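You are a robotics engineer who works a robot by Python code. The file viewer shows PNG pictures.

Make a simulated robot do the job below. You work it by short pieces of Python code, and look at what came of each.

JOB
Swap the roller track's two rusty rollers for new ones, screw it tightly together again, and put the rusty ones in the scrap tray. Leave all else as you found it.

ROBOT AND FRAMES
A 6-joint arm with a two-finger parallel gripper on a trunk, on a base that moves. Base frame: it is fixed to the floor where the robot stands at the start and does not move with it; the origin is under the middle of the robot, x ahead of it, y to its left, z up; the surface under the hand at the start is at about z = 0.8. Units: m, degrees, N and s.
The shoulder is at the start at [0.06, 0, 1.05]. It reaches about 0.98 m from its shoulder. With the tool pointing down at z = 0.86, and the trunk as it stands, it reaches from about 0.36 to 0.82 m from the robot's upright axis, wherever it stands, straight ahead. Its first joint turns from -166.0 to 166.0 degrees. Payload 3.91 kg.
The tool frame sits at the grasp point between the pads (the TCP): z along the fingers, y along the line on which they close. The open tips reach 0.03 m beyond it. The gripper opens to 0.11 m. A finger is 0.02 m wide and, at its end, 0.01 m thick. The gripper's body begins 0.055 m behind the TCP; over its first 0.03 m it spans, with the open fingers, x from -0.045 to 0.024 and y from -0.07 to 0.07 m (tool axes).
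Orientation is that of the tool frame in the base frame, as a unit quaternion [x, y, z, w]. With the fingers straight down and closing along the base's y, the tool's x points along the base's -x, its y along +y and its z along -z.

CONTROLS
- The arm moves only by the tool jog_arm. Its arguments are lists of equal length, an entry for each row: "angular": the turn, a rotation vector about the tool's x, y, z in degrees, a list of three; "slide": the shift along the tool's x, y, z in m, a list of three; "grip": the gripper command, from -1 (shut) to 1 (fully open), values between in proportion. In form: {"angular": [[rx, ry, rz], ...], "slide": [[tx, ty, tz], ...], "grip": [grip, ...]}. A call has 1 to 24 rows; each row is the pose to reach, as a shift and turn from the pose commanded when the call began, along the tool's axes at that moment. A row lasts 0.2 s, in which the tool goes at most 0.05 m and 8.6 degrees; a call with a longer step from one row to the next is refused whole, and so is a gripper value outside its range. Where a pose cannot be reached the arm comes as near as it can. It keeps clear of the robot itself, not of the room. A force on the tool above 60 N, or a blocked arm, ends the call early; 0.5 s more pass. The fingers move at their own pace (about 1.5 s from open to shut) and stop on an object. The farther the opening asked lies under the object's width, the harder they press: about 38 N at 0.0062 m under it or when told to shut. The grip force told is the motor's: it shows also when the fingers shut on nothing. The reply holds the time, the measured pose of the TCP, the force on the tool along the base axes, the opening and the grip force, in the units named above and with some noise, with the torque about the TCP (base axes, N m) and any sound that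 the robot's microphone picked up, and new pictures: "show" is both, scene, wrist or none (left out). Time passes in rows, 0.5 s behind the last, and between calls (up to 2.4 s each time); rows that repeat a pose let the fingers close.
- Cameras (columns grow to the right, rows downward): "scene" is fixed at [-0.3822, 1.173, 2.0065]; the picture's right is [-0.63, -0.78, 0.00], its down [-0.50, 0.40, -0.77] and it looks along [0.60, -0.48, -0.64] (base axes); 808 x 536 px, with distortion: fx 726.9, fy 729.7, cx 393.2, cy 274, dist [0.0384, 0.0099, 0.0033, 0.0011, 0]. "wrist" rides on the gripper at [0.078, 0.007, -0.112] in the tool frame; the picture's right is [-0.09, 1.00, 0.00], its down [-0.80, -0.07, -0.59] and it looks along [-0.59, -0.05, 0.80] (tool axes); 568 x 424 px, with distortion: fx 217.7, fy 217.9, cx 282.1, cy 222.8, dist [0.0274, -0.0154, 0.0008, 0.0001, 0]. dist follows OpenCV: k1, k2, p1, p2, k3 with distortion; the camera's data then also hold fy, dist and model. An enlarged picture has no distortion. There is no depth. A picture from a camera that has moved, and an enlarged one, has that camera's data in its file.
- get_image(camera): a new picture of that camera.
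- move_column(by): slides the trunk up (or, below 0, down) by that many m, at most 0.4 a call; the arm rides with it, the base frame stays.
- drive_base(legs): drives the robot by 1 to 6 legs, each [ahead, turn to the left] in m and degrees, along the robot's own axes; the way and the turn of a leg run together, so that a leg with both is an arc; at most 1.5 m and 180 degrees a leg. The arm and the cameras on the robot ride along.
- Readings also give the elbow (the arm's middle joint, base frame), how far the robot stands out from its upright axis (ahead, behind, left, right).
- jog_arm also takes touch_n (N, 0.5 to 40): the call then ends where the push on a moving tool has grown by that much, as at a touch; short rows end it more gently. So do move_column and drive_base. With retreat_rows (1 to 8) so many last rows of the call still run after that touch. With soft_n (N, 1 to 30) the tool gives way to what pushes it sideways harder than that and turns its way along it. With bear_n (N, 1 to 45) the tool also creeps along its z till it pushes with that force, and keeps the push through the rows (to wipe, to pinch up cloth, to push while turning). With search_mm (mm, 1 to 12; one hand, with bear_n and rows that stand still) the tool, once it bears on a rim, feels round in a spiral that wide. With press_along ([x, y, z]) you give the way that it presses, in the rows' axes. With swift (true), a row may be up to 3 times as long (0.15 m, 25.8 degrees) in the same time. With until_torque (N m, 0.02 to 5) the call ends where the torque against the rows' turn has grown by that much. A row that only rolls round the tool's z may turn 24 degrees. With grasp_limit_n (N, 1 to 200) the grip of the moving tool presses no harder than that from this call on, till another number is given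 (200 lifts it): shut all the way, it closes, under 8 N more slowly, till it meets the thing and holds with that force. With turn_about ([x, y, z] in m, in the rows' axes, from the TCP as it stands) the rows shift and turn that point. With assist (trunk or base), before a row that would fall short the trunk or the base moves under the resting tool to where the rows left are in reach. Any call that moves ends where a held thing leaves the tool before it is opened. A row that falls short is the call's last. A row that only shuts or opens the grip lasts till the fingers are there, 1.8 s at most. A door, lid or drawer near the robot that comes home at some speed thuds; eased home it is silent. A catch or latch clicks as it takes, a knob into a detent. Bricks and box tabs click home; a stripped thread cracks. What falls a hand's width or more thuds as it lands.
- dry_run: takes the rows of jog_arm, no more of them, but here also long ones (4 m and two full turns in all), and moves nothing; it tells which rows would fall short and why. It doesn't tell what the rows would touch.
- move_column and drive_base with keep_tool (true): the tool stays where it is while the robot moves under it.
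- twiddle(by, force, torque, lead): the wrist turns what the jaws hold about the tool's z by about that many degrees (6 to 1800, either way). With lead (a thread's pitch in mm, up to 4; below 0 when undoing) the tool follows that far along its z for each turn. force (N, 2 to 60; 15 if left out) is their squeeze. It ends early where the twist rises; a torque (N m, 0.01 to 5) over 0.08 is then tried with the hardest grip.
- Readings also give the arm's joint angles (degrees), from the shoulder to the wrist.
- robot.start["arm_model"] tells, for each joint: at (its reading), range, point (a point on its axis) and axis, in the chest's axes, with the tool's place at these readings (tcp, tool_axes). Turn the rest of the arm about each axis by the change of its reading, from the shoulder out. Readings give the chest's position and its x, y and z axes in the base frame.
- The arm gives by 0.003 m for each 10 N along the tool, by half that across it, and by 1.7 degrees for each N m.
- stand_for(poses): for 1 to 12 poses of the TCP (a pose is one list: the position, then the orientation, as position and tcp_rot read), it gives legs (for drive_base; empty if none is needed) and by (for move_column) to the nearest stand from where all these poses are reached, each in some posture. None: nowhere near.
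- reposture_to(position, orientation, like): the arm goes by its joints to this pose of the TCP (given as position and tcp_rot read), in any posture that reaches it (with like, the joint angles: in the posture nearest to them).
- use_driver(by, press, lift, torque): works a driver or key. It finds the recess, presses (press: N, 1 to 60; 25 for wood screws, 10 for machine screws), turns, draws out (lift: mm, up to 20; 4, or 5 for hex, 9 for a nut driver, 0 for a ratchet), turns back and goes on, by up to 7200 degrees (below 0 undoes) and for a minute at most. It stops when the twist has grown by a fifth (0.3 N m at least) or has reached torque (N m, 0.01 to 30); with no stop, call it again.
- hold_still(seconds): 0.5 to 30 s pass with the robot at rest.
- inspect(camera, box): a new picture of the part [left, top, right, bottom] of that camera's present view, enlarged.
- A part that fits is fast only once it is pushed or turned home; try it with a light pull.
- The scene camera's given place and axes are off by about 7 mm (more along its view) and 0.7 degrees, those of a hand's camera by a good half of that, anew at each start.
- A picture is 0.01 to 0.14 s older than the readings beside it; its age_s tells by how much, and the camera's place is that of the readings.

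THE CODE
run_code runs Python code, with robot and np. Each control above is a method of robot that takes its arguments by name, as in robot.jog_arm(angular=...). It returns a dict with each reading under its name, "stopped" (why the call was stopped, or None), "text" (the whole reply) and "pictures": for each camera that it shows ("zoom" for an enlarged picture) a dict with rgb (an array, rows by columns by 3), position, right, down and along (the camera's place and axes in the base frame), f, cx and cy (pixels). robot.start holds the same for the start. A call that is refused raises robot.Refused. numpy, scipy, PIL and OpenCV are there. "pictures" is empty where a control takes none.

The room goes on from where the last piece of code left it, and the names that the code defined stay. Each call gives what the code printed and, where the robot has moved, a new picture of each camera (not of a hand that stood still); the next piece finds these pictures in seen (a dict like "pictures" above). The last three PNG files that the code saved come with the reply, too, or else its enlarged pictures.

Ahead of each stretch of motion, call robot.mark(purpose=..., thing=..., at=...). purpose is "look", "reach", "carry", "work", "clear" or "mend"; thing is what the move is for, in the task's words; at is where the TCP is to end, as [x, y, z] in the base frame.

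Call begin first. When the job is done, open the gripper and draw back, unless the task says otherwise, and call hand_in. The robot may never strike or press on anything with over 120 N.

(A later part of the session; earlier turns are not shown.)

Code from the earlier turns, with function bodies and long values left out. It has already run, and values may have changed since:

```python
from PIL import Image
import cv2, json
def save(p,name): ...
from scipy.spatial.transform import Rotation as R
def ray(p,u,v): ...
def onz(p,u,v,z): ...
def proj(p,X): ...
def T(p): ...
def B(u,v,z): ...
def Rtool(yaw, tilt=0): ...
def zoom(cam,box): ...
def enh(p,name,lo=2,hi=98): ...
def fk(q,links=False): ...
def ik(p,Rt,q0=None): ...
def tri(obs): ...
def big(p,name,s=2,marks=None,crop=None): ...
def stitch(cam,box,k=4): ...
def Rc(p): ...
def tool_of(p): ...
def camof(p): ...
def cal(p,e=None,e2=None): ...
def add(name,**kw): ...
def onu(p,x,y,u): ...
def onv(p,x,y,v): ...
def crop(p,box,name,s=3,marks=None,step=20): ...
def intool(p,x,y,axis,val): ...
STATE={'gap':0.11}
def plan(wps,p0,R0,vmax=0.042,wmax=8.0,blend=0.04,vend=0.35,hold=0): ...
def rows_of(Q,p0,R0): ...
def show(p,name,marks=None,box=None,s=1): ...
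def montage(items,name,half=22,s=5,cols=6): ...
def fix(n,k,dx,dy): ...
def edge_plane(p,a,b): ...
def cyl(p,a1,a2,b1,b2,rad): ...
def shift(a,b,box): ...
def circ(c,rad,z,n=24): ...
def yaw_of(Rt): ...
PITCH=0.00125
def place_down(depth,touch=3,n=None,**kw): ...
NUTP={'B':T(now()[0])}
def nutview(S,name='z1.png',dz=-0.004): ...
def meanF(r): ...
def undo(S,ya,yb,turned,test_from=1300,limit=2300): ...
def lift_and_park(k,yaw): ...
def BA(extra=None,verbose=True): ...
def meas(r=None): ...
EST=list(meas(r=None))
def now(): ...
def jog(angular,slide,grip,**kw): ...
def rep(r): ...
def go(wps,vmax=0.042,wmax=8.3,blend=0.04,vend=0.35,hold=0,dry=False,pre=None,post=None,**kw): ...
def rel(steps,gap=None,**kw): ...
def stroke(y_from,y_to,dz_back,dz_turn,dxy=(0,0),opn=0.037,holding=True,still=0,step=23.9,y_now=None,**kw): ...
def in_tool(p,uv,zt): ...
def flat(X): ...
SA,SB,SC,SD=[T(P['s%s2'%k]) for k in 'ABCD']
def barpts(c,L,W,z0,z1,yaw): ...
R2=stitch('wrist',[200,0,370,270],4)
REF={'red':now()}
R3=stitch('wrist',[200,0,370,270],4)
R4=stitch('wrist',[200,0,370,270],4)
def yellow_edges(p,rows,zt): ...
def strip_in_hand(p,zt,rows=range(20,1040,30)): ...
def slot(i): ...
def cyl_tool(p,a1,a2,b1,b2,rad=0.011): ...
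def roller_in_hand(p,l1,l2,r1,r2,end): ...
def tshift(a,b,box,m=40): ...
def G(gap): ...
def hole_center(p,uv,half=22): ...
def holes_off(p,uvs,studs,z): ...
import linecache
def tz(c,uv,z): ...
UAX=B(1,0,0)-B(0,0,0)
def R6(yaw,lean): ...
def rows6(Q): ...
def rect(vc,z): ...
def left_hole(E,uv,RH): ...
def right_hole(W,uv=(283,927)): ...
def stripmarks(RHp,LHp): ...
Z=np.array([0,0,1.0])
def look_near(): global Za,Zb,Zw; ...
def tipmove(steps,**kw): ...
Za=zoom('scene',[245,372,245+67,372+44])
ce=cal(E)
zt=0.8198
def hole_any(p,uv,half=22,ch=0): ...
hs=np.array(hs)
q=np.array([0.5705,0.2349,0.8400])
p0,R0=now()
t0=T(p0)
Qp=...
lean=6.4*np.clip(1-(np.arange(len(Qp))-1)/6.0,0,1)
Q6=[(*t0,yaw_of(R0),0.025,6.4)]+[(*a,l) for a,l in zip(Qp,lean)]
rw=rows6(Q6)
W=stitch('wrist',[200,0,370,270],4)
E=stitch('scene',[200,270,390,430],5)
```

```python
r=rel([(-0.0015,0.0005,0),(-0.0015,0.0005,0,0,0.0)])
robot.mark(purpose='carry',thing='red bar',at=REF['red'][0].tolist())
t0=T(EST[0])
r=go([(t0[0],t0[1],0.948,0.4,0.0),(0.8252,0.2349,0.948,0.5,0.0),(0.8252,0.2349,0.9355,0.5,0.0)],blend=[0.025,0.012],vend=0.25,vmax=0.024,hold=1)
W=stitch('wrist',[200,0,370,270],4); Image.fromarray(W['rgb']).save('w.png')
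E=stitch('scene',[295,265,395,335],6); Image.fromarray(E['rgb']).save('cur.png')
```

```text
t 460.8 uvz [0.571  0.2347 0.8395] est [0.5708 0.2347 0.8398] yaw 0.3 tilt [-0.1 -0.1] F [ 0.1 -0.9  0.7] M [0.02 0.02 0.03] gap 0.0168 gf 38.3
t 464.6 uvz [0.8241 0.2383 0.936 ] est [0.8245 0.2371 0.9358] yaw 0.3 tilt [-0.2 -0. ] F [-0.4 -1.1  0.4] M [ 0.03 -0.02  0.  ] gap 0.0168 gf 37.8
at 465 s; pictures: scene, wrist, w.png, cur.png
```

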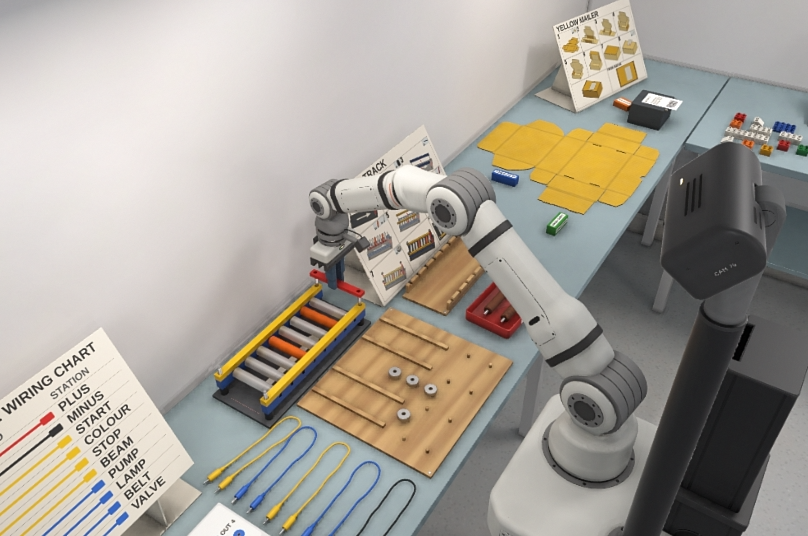

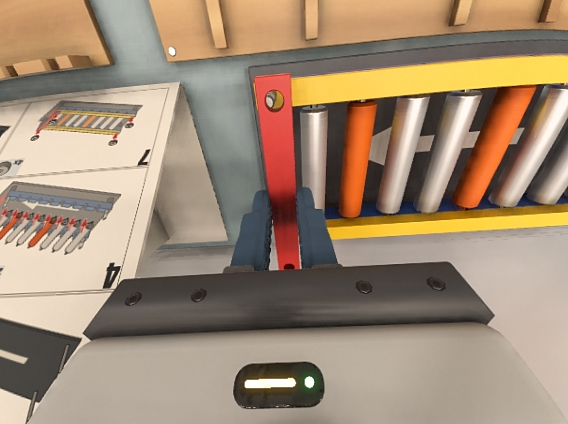

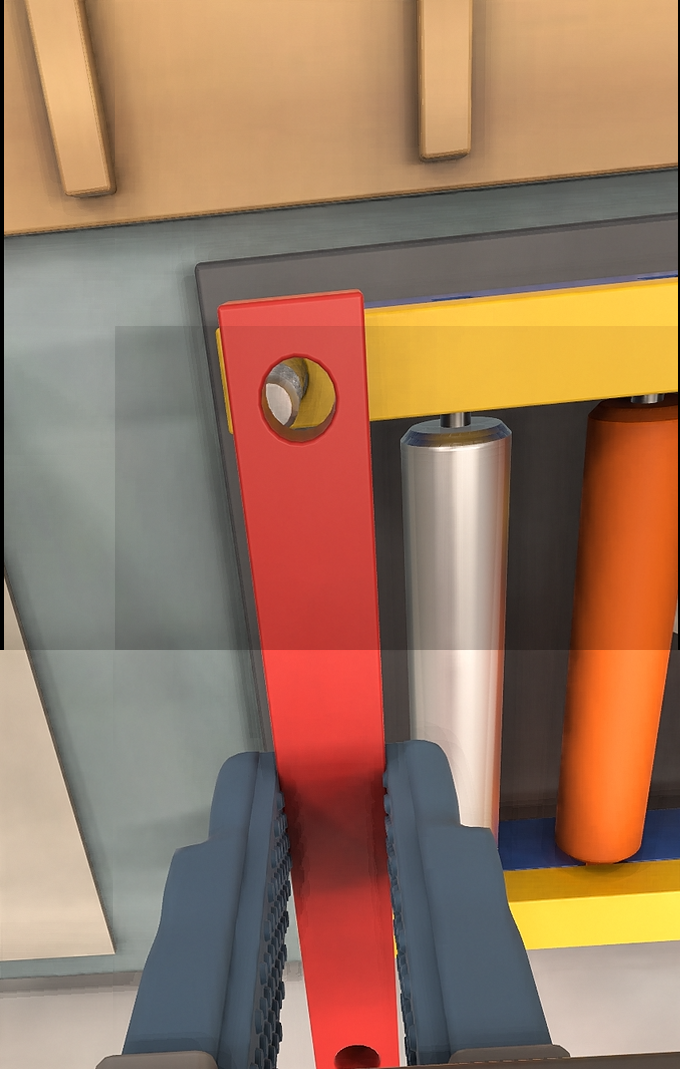

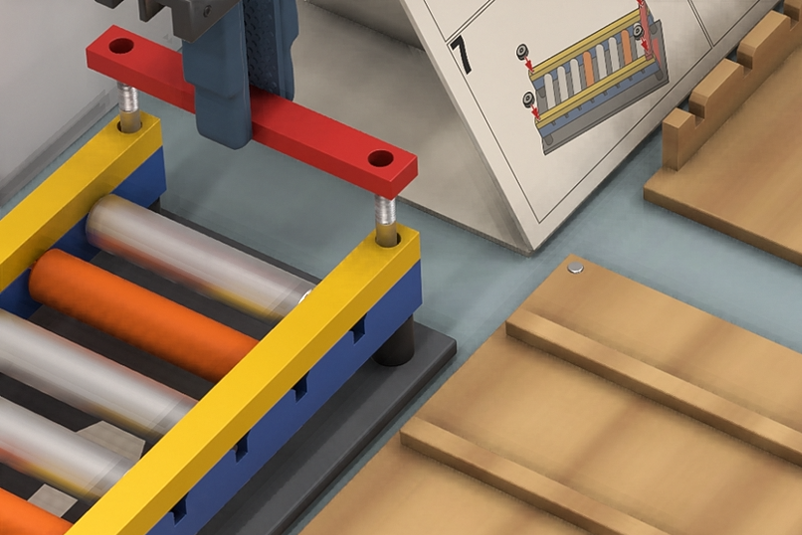

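```python
def bar_off(W,stud_uv,hole_uv=(299,397)):
    cw=cal(W); pt,Rt=tool_of(W); zt=T(pt)[2]-0.020
    h=hole_any2(W,hole_uv); H=T(onz(cw,*h,zt)); S=T(onz(cw,*stud_uv,SD[2])); return (H-S)[:2]*1e3,H,S
def hole_any2(p,uv,half=60):
    x,y=int(uv[0]),int(uv[1]); c=p['rgb'][y-half:y+half+1,x-half:x+half+1].astype(float)
    red=(c[...,0]>150)&(c[...,0]>2.0*c[...,1]); m=(~red).astype('uint8')
    m=cv2.morphologyEx(m,cv2.MORPH_CLOSE,np.ones((5,5),np.uint8))
    n,lab,st,ce_=cv2.connectedComponentsWithStats(m); k=lab[half,half]
    cs,_=cv2.findContours((lab==k).astype('uint8'),cv2.RETR_EXTERNAL,cv2.CHAIN_APPROX_NONE); el=cv2.fitEllipse(cs[0]); print(el)
    return np.array(el[0])+[x-half,y-half]
print(bar_off(R3,(299.5,398)))
print(bar_off(W,(272.5,406)))
for b in ([30,120,110,200],[420,100,500,170],[400,410,520,470],[180,240,240,300]): print(tshift(R3,W,b))
ce=cal(E); zt=0.9158
for uv,S in (((121,46),SC),((380,158),SD)):
    h,e=hole_any(E,uv,18); print((T(onz(ce,*h,zt))-S)[:2]*1e3)
Image.fromarray(np.hstack([big(R3['rgb'][330:470,230:370],3) if False else cv2.resize(R3['rgb'][330:470,230:370],None,fx=3,fy=3,interpolation=cv2.INTER_CUBIC),cv2.resize(W['rgb'][330:470,230:370],None,fx=3,fy=3,interpolation=cv2.INTER_CUBIC)])).save('z1.png')
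```

```text
((60.91364669799805, 60.568416595458984), (74.53014373779297, 84.98382568359375), 174.26608276367188)
(array([-1.6492,  0.5346]), array([0.7619, 0.2345, 0.9145]), array([0.7635, 0.234 , 0.9007]))
((59.196434020996094, 61.927398681640625), (76.15520477294922, 85.79762268066406), 174.2200469970703)
(array([-2.477,  4.468]), array([0.761 , 0.238 , 0.9162]), array([0.7634, 0.2335, 0.9007]))
(-17, 9, 0.99)
(-22, 8, 0.99)
(-22, 10, 0.97)
(-16, 7, 0.98)
[-1.0252  2.7185]
[-1.0969  3.238 ]
at 465 s; pictures: z1.png
```

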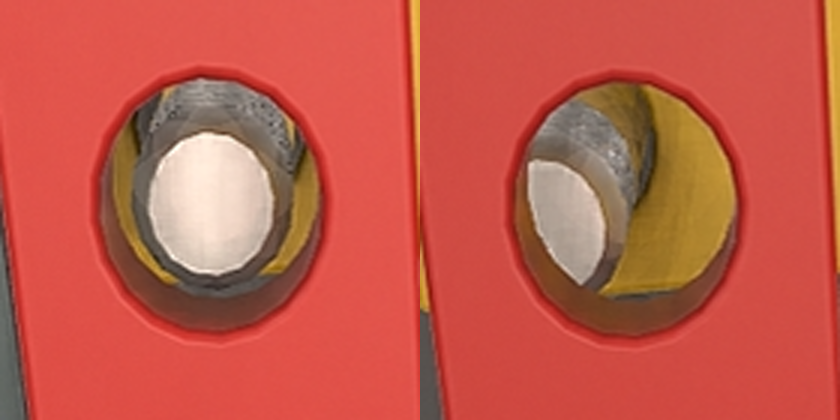

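```python
cc=(0.0022,-0.0042)
r=rel([(0.0015,-0.003,-0.001,0.15),(*cc,-0.003,0.2),(*cc,-0.0035,0.2)])
W=stitch('wrist',[200,0,370,270],4)
Image.fromarray(np.hstack([cv2.resize(R3['rgb'][330:470,230:370],None,fx=3,fy=3,interpolation=cv2.INTER_CUBIC),cv2.resize(W['rgb'][330:470,230:370],None,fx=3,fy=3,interpolation=cv2.INTER_CUBIC)])).save('z1.png')
E=stitch('scene',[295,265,395,335],6); ce=cal(E); zt=T(EST[0])[2]-0.019
for S in (SC,SD):
    h,e=hole_any(E,proj(ce,B(S[0],S[1],zt))[0],18); print((T(onz(ce,*h,zt))-S)[:2]*1e3)
```

```text
t 465.5 uvz [0.826  0.233  0.9317] est [0.8265 0.2329 0.9321] yaw 0.8 tilt [-0.2 -0. ] F [ 1.1  0.3 -0.7] M [-0.04  0.    0.  ] gap 0.0168 gf 37.9
[-0.6673 -0.5899]
[-0.5872 -1.0768]
at 466 s; pictures: scene, wrist, z1.png
```

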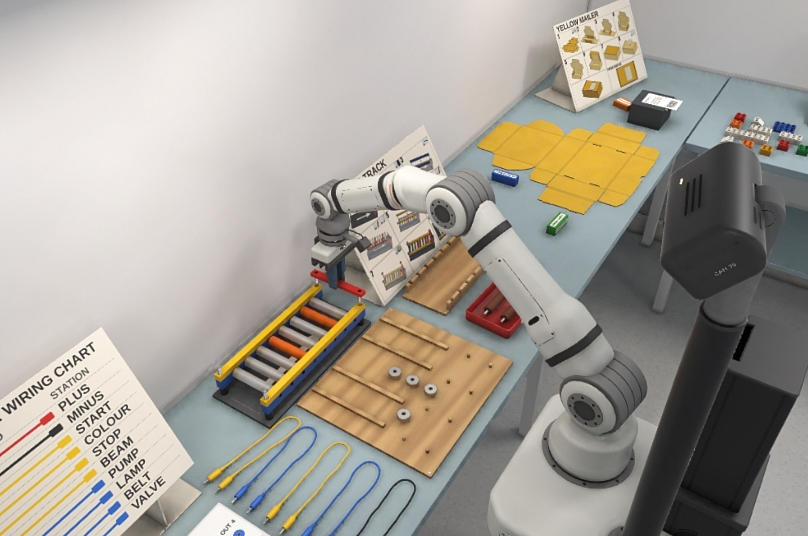

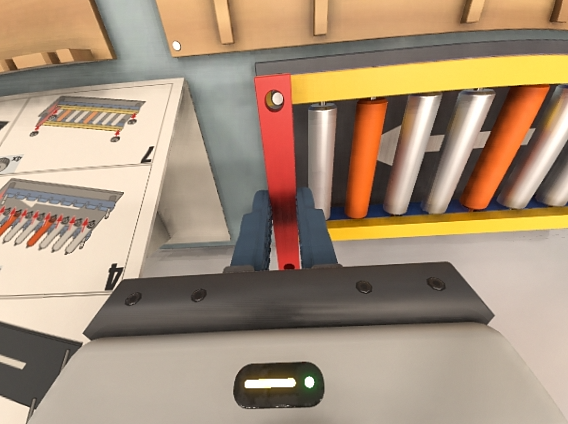

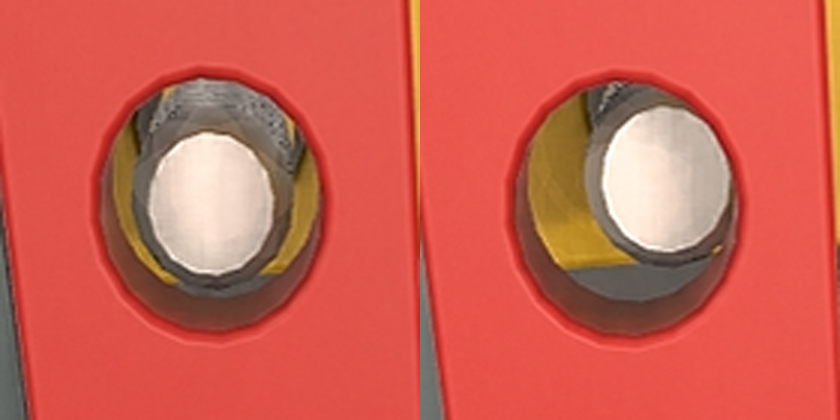

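```python
print(bar_off(W,(312,389.7)))
cc=(-0.0003,0.0013)
r=rel([(*cc,0,-0.2)]+[(*cc,-z,-0.2) for z in (0.001,0.003,0.005,0.008,0.012,0.016,0.019,0.021,0.023,0.026,0.028,0.030,0.032,0.034)],touch_n=6)
W=stitch('wrist',[200,0,370,270],4)
Image.fromarray(np.hstack([cv2.resize(R2['rgb'][330:490,230:370],None,fx=3,fy=3,interpolation=cv2.INTER_CUBIC),cv2.resize(W['rgb'][330:490,230:370],None,fx=3,fy=3,interpolation=cv2.INTER_CUBIC)])).save('z1.png')
E=stitch('scene',[295,265,395,335],6); Image.fromarray(E['rgb']).save('cur.png')
```

```text
((59.30931854248047, 61.90123748779297), (74.27105712890625, 84.62850952148438), 174.75830078125)
(array([-0.285 , -1.5606]), array([0.7631, 0.232 , 0.9115]), array([0.7634, 0.2336, 0.9007]))
t 468.3 uvz [0.826  0.2337 0.9112] est [0.826  0.2337 0.9112] yaw 0.6 tilt [ 0.  -0.1] F [ 0.4 -0.5  1.9] M [ 0.04 -0.09 -0.02] gap 0.0168 gf 38.0 STOP stopped in row 12: the force on the tool changed by as much as was ask
at 468 s; pictures: scene, wrist, z1.png, cur.png
```

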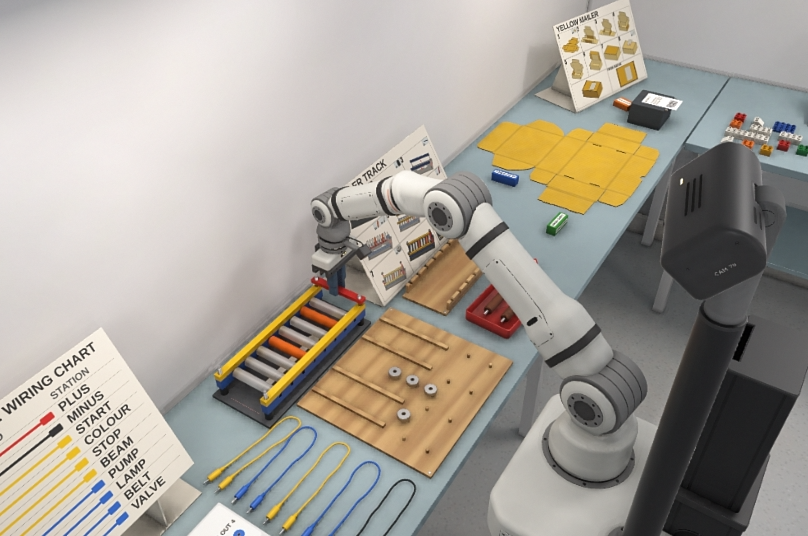

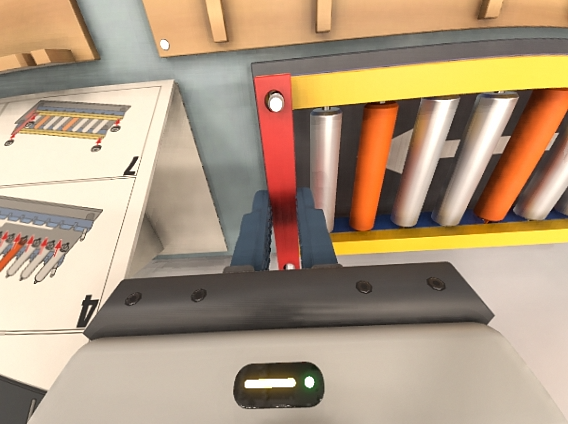

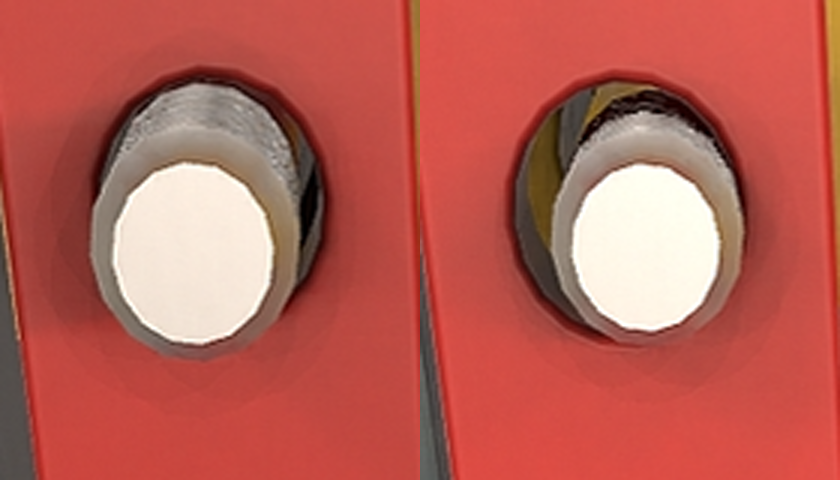

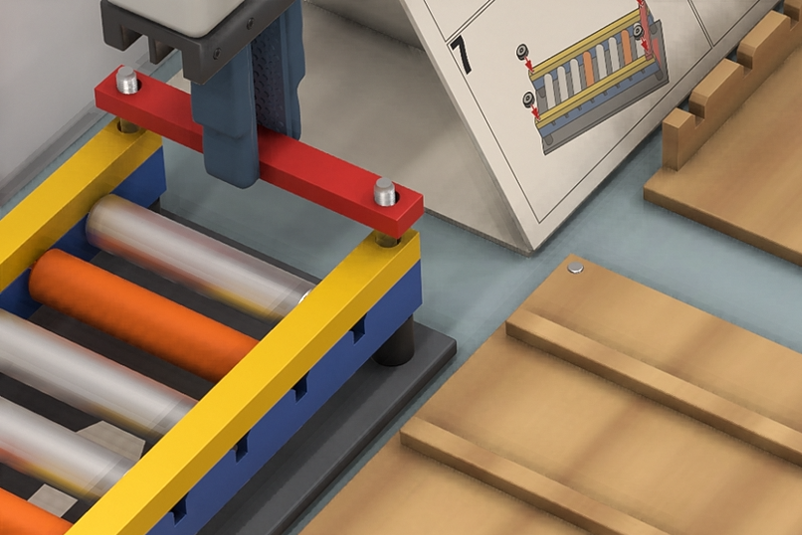

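```python
print(bar_off(W,(305.3,412.7)))
Za=zoom('scene',[302,268,302+40,268+27]); Zb=zoom('scene',[335,281,335+40,281+27]); Zw=zoom('wrist',[275,250,275+32,250+24])
zt=0.8908
show(cal(Za),'z1.png',np.vstack([circ(SC,0.005,zt),[B(*SC)]])); show(cal(Zb),'z2.png',np.vstack([circ(SD,0.005,zt),[B(*SD)]])); Image.fromarray(Zw['rgb']).save('w.png')
```

```text
((60.52958679199219, 63.22679138183594), (82.91129302978516, 90.09803009033203), 165.25497436523438)
(array([-0.2423, -0.9241]), array([0.7635, 0.2329, 0.8913]), array([0.7637, 0.2338, 0.9007]))
at 468 s; pictures: z1.png, z2.png, w.png
```

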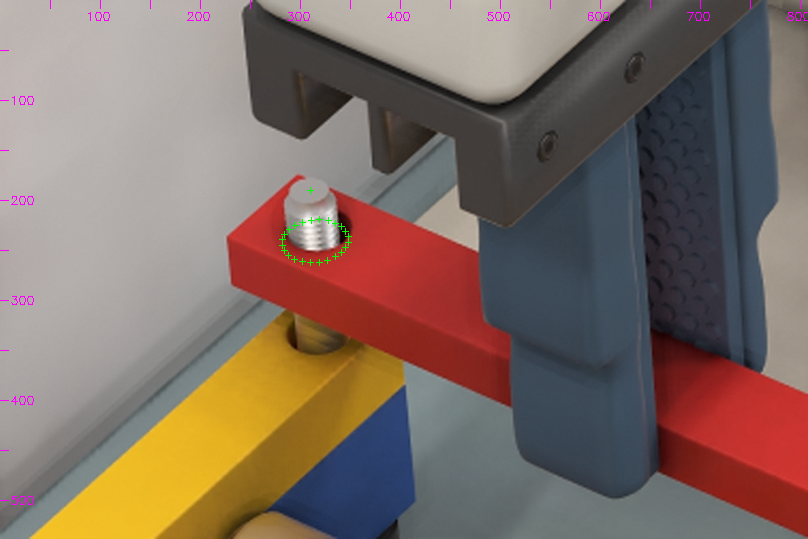

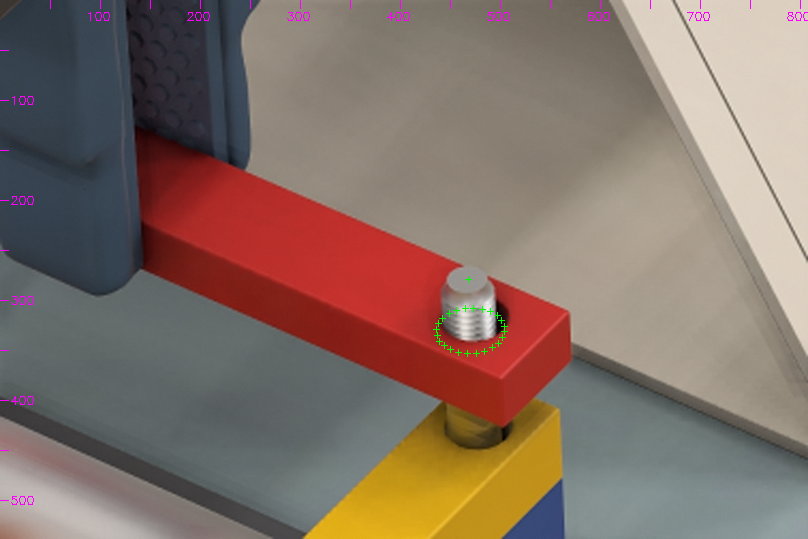

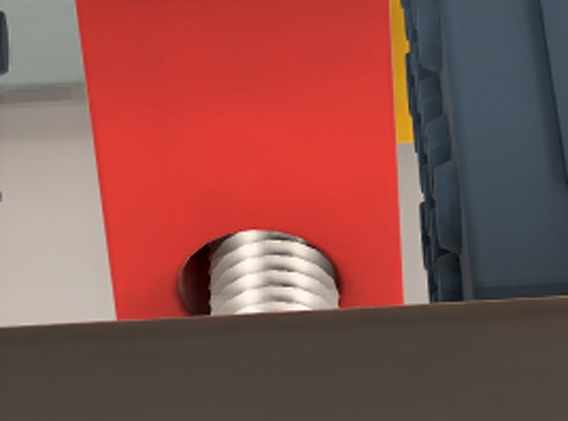

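```python
r=rel([(0.0001,0.0005,-0.0002),(0.0002,0.0010,-0.0004),(0.0002,0.0014,-0.0007),(0.0002,0.0014,-0.0018),(0.0002,0.0013,-0.004),(0.0002,0.0013,-0.006),(0.0002,0.0013,-0.008),(0.0002,0.0013,-0.010),(0.0002,0.0013,-0.012)],touch_n=7)
E=stitch('scene',[295,265,395,335],6); Image.fromarray(E['rgb']).save('cur.png')
```

```text
t 470.4 uvz [0.8253 0.2338 0.9007] est [0.8259 0.2346 0.8997] yaw 0.6 tilt [-0. -0.] F [-0.1 -0.3  2.2] M [-0.   -0.01  0.02] gap 0.0168 gf 38.7
at 470 s; pictures: scene, wrist, cur.png
```

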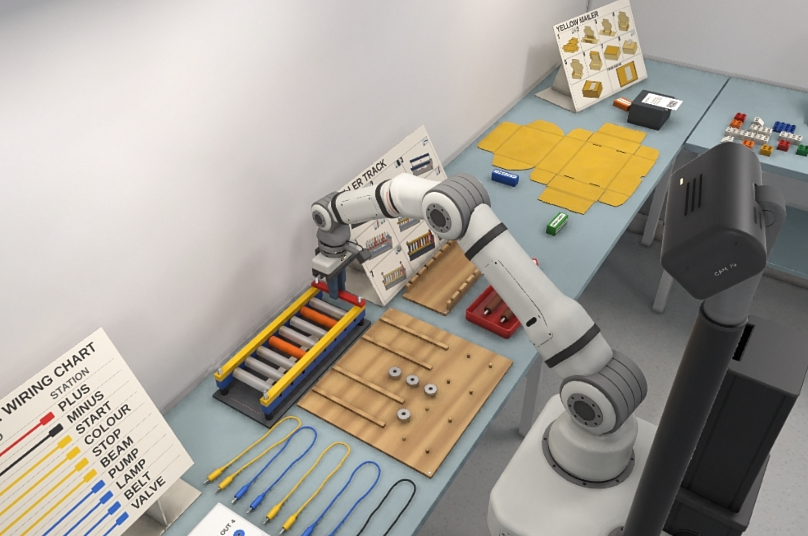

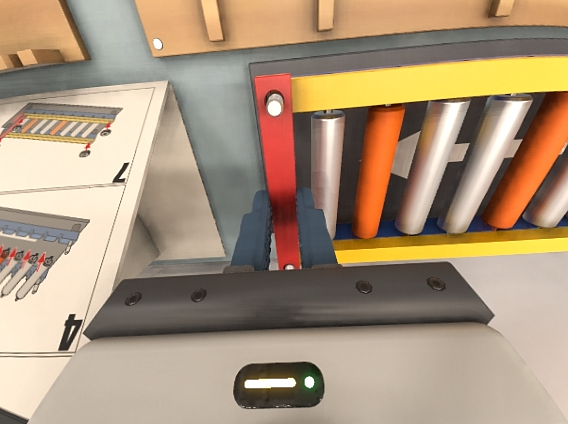

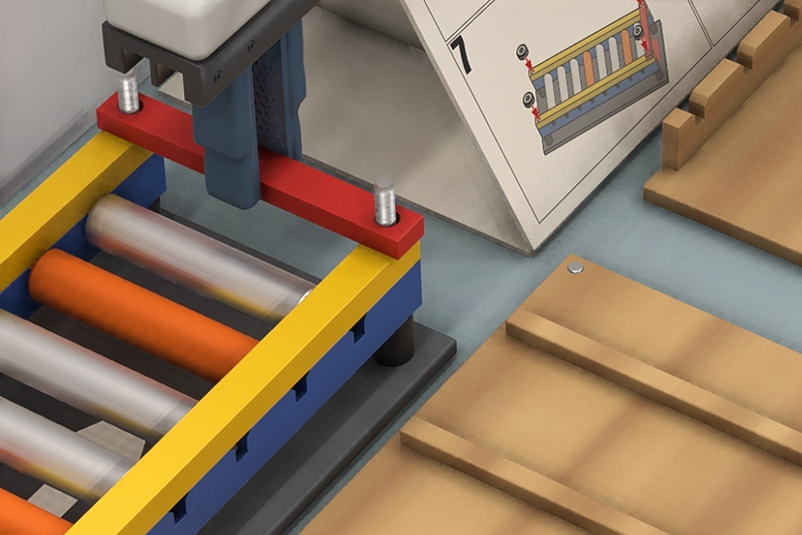

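```python
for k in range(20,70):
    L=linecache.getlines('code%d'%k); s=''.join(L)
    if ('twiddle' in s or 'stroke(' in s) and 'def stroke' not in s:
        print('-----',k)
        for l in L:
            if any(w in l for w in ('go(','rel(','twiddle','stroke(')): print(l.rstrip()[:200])
E=stitch('scene',[380,355,445,430],6); ce=cal(E); Image.fromarray(E['rgb']).save('cur.png')
NUT={}
for k,q in NUTP.items():
    uv=proj(ce,B(q[0],q[1],0.8248))[0]
    h,e=hole_any(E,uv,16,2); NUT[k]=T(onz(ce,*h,0.8248)); print(k,NUT[k],e,q)
```

```text
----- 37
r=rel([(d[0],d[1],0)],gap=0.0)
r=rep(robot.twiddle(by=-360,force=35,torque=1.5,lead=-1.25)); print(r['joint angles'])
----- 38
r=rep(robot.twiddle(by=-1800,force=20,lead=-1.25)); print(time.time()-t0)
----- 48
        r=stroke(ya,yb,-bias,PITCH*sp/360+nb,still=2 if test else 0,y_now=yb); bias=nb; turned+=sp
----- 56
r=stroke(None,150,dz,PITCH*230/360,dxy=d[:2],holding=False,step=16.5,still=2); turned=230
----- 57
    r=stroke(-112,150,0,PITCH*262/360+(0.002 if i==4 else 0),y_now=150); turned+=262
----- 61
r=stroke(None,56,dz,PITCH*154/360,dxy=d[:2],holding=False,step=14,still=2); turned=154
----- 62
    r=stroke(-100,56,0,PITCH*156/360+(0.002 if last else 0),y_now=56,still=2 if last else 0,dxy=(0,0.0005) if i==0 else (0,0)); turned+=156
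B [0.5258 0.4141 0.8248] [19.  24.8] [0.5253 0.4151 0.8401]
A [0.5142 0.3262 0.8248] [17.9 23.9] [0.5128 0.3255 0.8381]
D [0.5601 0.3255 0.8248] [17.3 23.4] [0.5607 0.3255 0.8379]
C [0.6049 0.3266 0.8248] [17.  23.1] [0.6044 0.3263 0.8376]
at 470 s; pictures: cur.png
```

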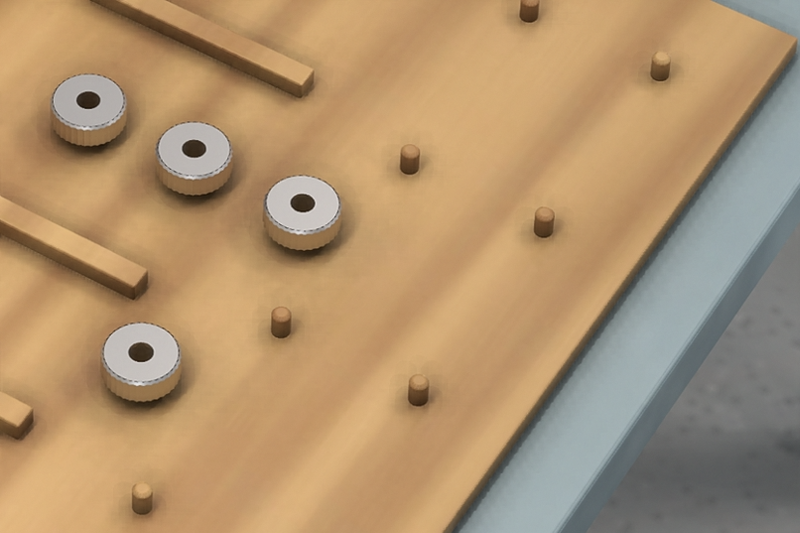

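```python
q=np.array([0.6052,0.3265,0.8402])
robot.mark(purpose='reach',thing='nut for stud C',at=B(*q).tolist())
t0=T(EST[0])
r=go([(t0[0],t0[1],0.95,0.5,0.03),(q[0]+0.01,q[1]-0.004,0.925,0,0.04),(q[0],q[1],0.89,0,0.04),(q[0],q[1],q[2],0,0.04)],pre=0.028,blend=[0.018,0.04,0.015],vend=0.25,vmax=0.04,hold=1)
def nut_in_tool(zt,name='w.png',uv=(293,372)):
    N=stitch('wrist',[235,150,335,240],6)
    g=N['rgb'].astype(float).mean(2); Image.fromarray(N['rgb']).save(name); return N
N=nut_in_tool(0.0154)
```

```text
t 473.9 uvz [0.6055 0.3274 0.8407] est [0.6054 0.3271 0.8405] yaw 0.0 tilt [ 0.2 -0.1] F [-0.3  0.2 -0.5] M [ 0.03  0.03 -0.04] gap 0.0395 gf 0.0
at 474 s; pictures: scene, wrist, w.png
```

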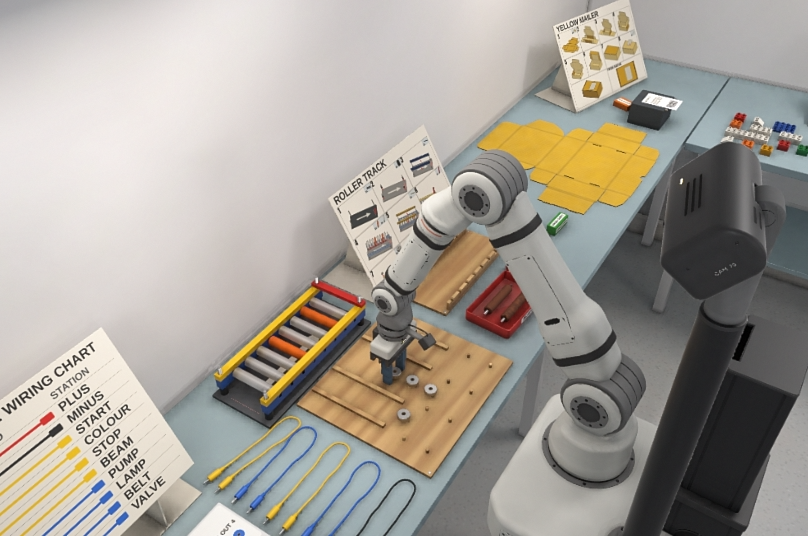

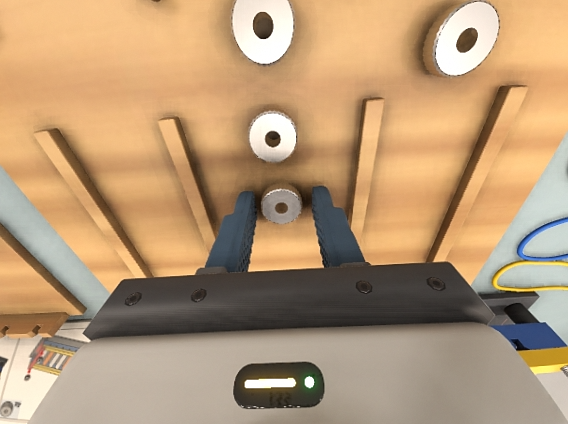

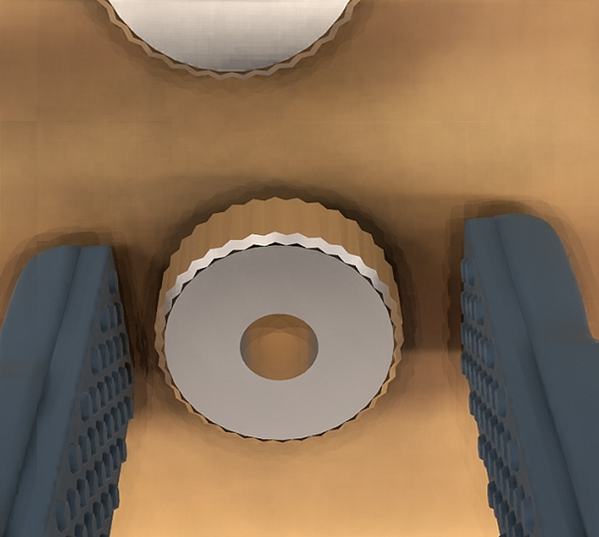

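```python
o=in_tool(N,(279,347),T(EST[0])[2]-0.8248); print(o*1e3)
d=T(EST[1]@np.array([o[0],o[1],0])); print(d*1e3)
r=rel([(d[0],d[1],-0.0003),(d[0],d[1],-0.0003,0,0.020)])
N0=stitch('wrist',[235,150,335,240],6); Image.fromarray(N0['rgb']).save('w0.png')
robot.mark(purpose='carry',thing='nut for stud C',at=B(SC[0],SC[1],0.917).tolist())
t0=T(EST[0])
r=go([(t0[0],t0[1],0.925,3,0.02),(0.70,0.30,0.962,15,0.02),(SC[0],SC[1],0.962,50,0.02),(SC[0],SC[1],SC[2]+0.036,54,0.02)],blend=[0.03,0.04,0.015],vend=0.25,vmax=0.034,hold=1)
N=stitch('wrist',[235,150,335,240],6)
show(cal(N),'w.png',np.vstack([circ(SC,0.005,0.8825),[B(*SC)]]))
Za=zoom('scene',[298,262,298+48,262+32]); show(cal(Za),'z1.png',np.vstack([circ(SC,0.014,T(EST[0])[2]-0.0155),[B(*SC)]]))
```

```text
[ 0.4098 -1.4858 15.7467]
[-0.4098 -1.4858 -0.0019]
t 474.8 uvz [0.6044 0.3253 0.8408] est [0.6048 0.3255 0.8404] yaw 0.0 tilt [ 0.3 -0.1] F [-0.5  0.4  1. ] M [ 0.01 -0.01  0.  ] gap 0.0267 gf 24.4
t 478.1 uvz [0.8859 0.2365 0.9341] est [0.886  0.2363 0.935 ] yaw 53.8 tilt [ 0.1 -0.1] F [ 0.3 -0.1 -0.2] M [0.   0.01 0.01] gap 0.0266 gf 37.5
at 478 s; pictures: scene, wrist, w0.png, w.png, z1.png
```

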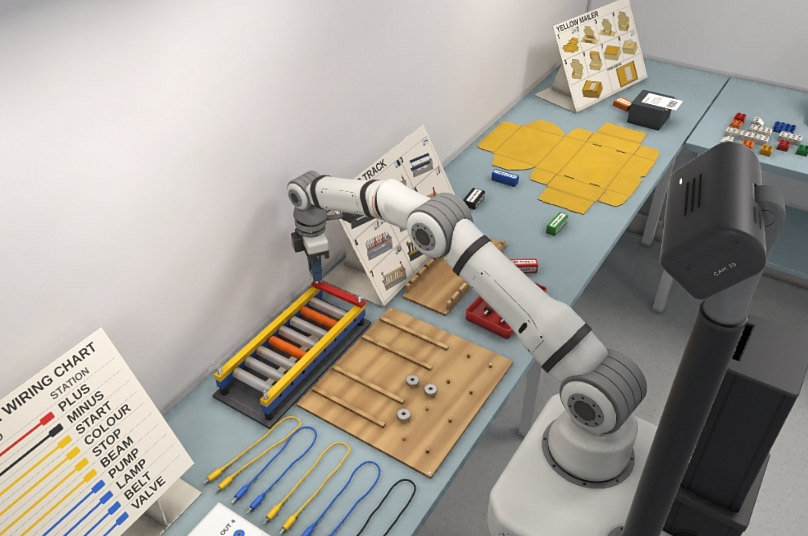

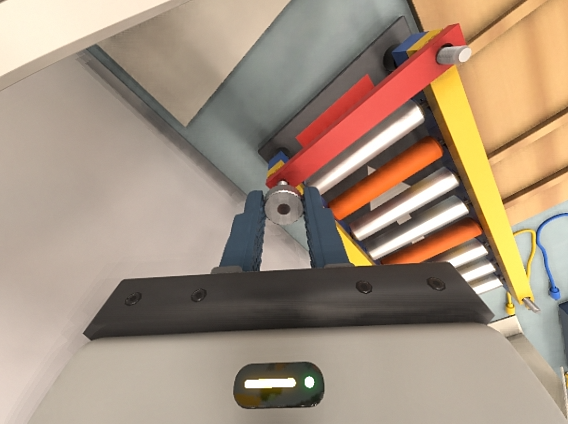

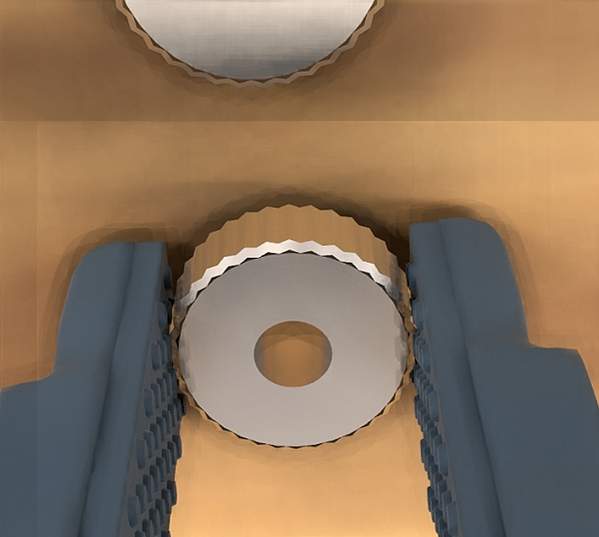

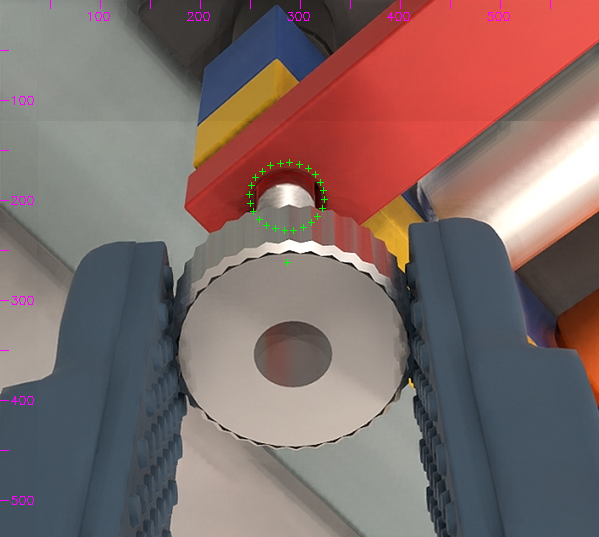

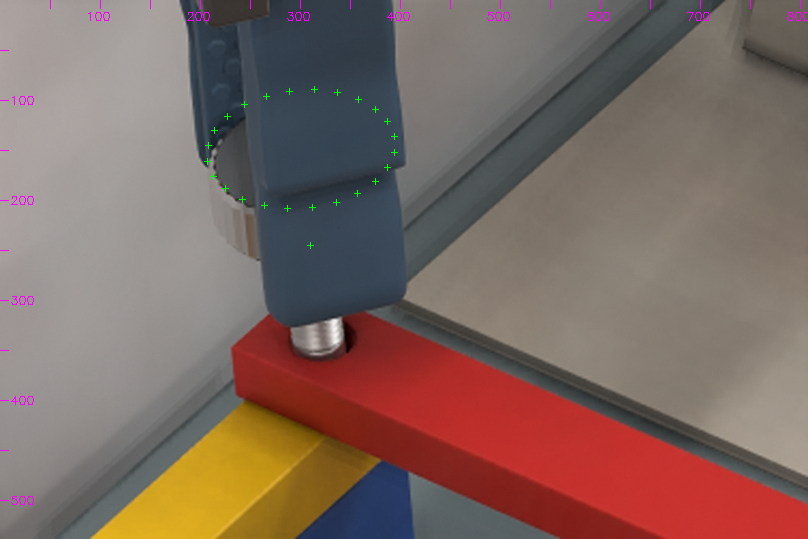

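```python
print(in_tool(N,(293,354),0.0155)*1e3)
r=rel([(0.0001,-0.0003,-z) for z in (0.002,0.004,0.006,0.008,0.011,0.014,0.016,0.018,0.020,0.022)],touch_n=4)
N=stitch('wrist',[235,150,335,240],6); Image.fromarray(N['rgb']).save('w.png')
Za=zoom('scene',[298,268,298+48,268+32]); Image.fromarray(Za['rgb']).save('z1.png')
```

```text
[-0.4844  0.0144 15.5   ]
t 480.4 uvz [0.887  0.2352 0.9175] est [0.887  0.2352 0.9175] yaw 53.8 tilt [ 0.1 -0.1] F [ 2.5  2.  -2.6] M [ 0.07 -0.04 -0.01] gap 0.0266 gf 37.3 STOP stopped in row 9: the force on the tool changed by as much as was aske
at 480 s; pictures: scene, wrist, w.png, z1.png
```

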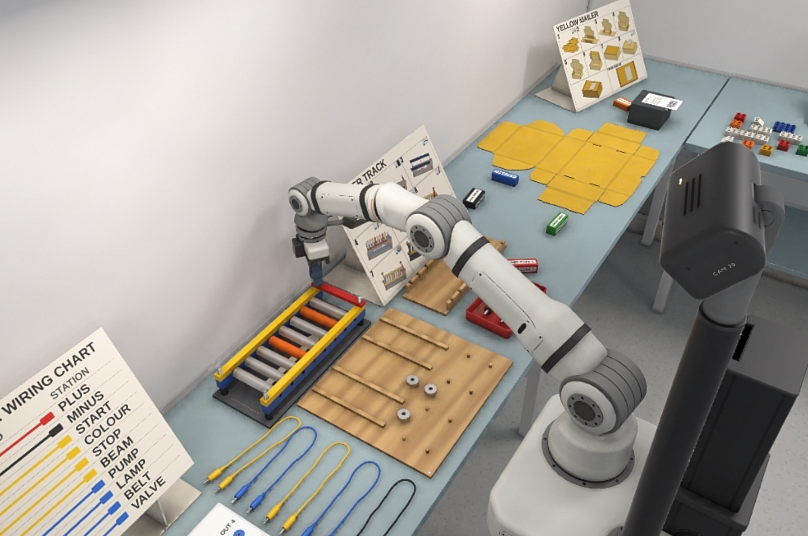

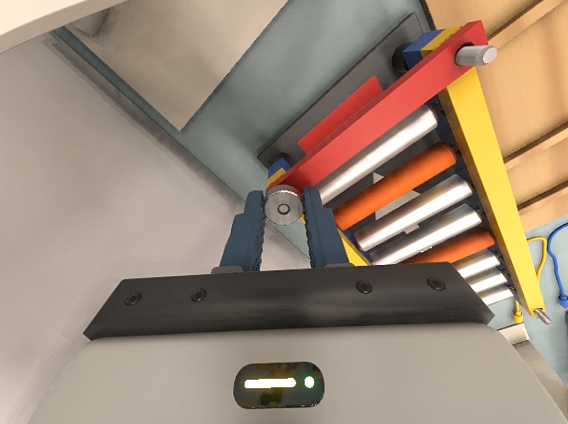

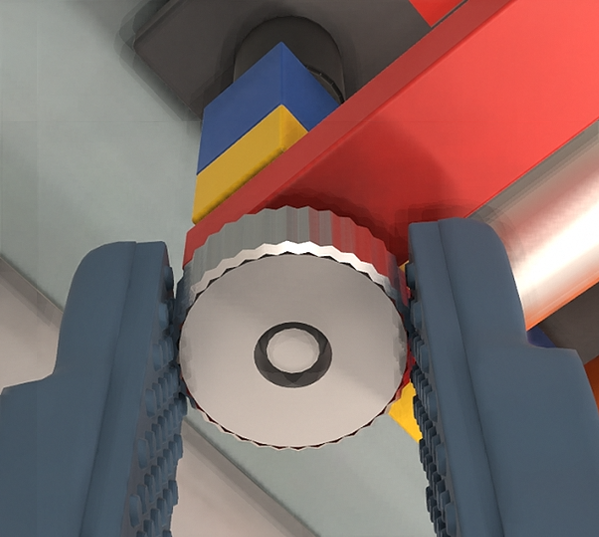

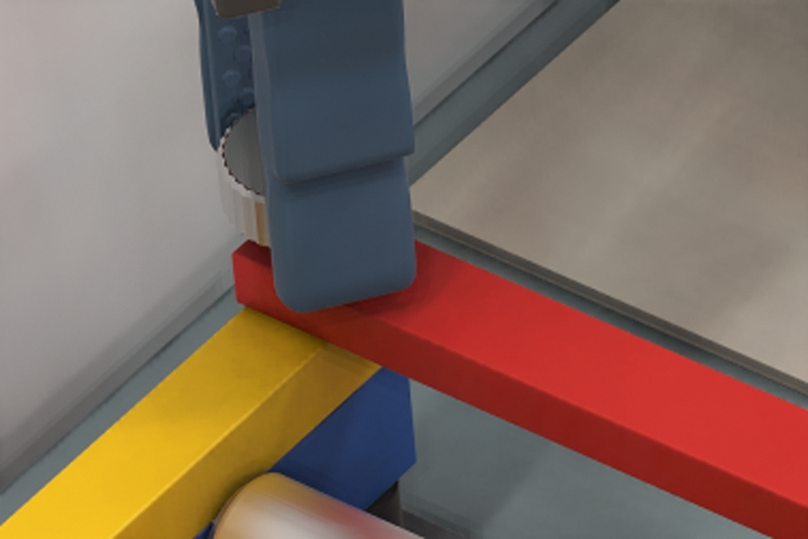

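```python
robot.mark(purpose='work',thing='nut on stud C',at=B(SC[0],SC[1],0.9125).tolist())
def turn(y0,y1,dxy=(0,0),dz=0,step=23.9,still=0,lead=True,**kw):
    n=int(np.ceil(abs(y1-y0)/step)); S_=list(np.linspace(0,1,n+1)[1:])+[1]*still
    return rel([(dxy[0]*min(1,3*s),dxy[1]*min(1,3*s),dz*min(1,3*s)+lead*PITCH*(y1-y0)*s/360,(y1-y0)*s) for s in S_],gap=0.020,**kw)
print(PITCH)
r=turn(53.8,-100,dxy=(0.0003,0.0002),dz=-0.0005,step=20); turned=154
N=stitch('wrist',[235,150,335,240],6); Image.fromarray(N['rgb']).save('w0.png')
r=stroke(56,-100,0,-PITCH*156/360,y_now=-100); turned+=156
N=stitch('wrist',[235,150,335,240],6); Image.fromarray(N['rgb']).save('w.png')
```

```text
0.00125
t 482.4 uvz [0.8865 0.2362 0.9166] est [0.8868 0.2357 0.9168] yaw -99.7 tilt [-0.  -0.1] F [ 3.4 -1.4 -3.3] M [-0.01 -0.05  0.03] gap 0.0264 gf 36.9
t 488.0 uvz [0.8855 0.236  0.9167] est [0.8864 0.2358 0.9164] yaw -99.8 tilt [0.2 0.1] F [-1.4  0.5  0.5] M [ 0.04 -0.01  0.09] gap 0.0268 gf 37.2
at 488 s; pictures: scene, wrist, w0.png, w.png
```

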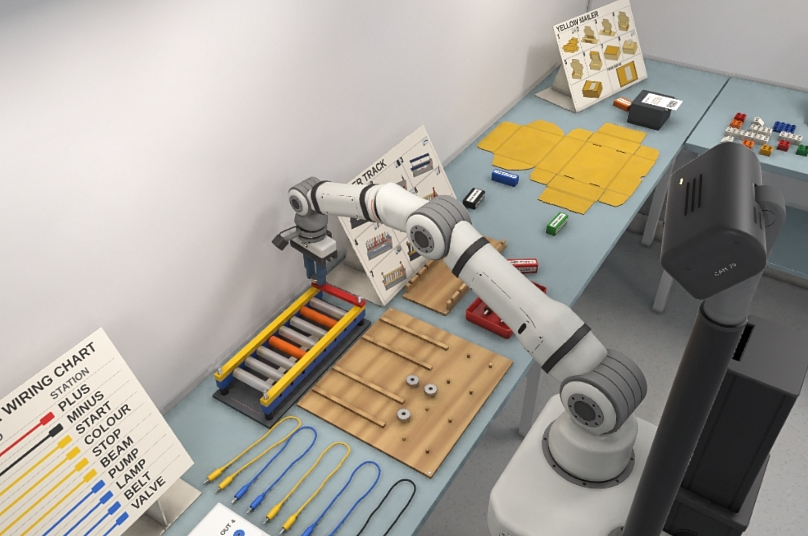

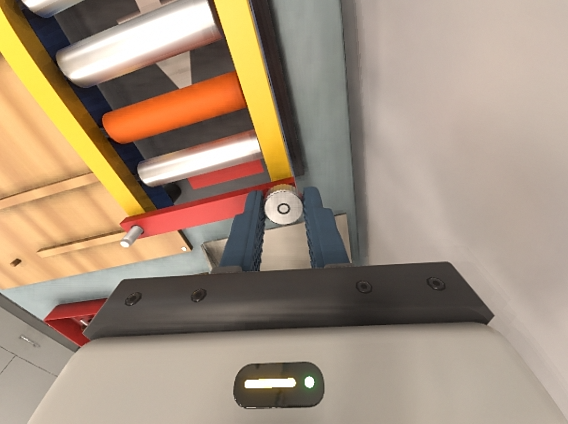

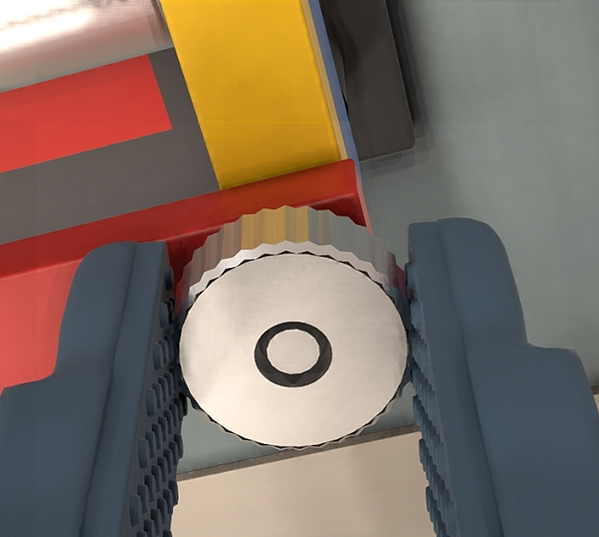

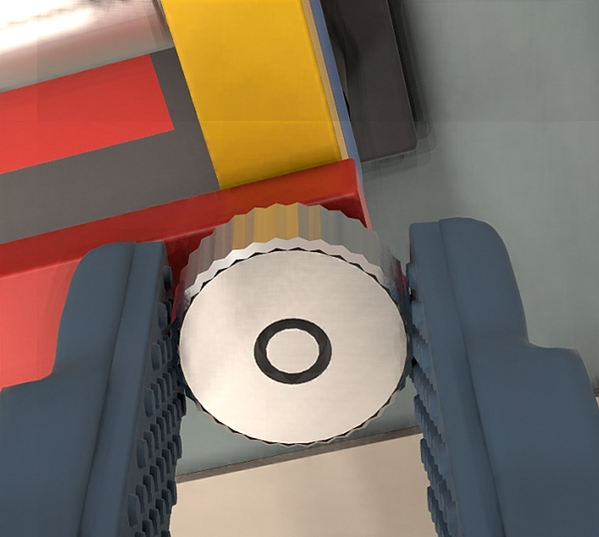

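```python
def Mz(r): return r['moment'][2]
for i in range(6):
    r=stroke(56,-100,-0.0004 if i==0 else 0,-PITCH*156/360,y_now=-100); turned+=156
    if r['stopped'] or abs(Mz(r))>0.2: break
print(turned)
N=stitch('wrist',[235,150,335,240],6); Image.fromarray(N['rgb']).save('w.png')
Za=zoom('scene',[298,268,298+48,268+32]); Image.fromarray(Za['rgb']).save('z1.png')
```

```text
t 492.6 uvz [0.8863 0.2363 0.9178] est [0.8866 0.2359 0.9161] yaw -100.1 tilt [0.2 0. ] F [-3.4  0.8  0.8] M [ 0.09 -0.07 -0.01] gap 0.0268 gf 37.5
t 497.7 uvz [0.8856 0.2352 0.9158] est [0.8863 0.2357 0.9156] yaw -99.9 tilt [ 0. -0.] F [ 0.6 -2.7 -0.1] M [-0.06  0.02  0.03] gap 0.0264 gf 37.1
t 502.4 uvz [0.8859 0.2354 0.9152] est [0.8862 0.2356 0.9151] yaw -99.8 tilt [0.3 0.1] F [-2.4 -0.1 -0.6] M [-0.01 -0.02  0.03] gap 0.0265 gf 36.6
t 507.3 uvz [0.8859 0.2354 0.9154] est [0.886  0.2358 0.9148] yaw -100.1 tilt [ 0.2 -0. ] F [ 1.4 -2.9  1. ] M [0.01 0.04 0.07] gap 0.0264 gf 37.2
t 511.9 uvz [0.8864 0.2354 0.9136] est [0.8861 0.2356 0.914 ] yaw -99.7 tilt [ 0.3 -0.1] F [-1.9  0.9  0.1] M [0.03 0.   0.05] gap 0.027 gf 37.3
t 516.7 uvz [0.8865 0.2357 0.9135] est [0.8862 0.2356 0.9135] yaw -99.8 tilt [ 0.3 -0.1] F [-0.7  0.2  1. ] M [-0.01 -0.02  0.02] gap 0.027 gf 37.9
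1246
at 517 s; pictures: scene, wrist, w.png, z1.png
```

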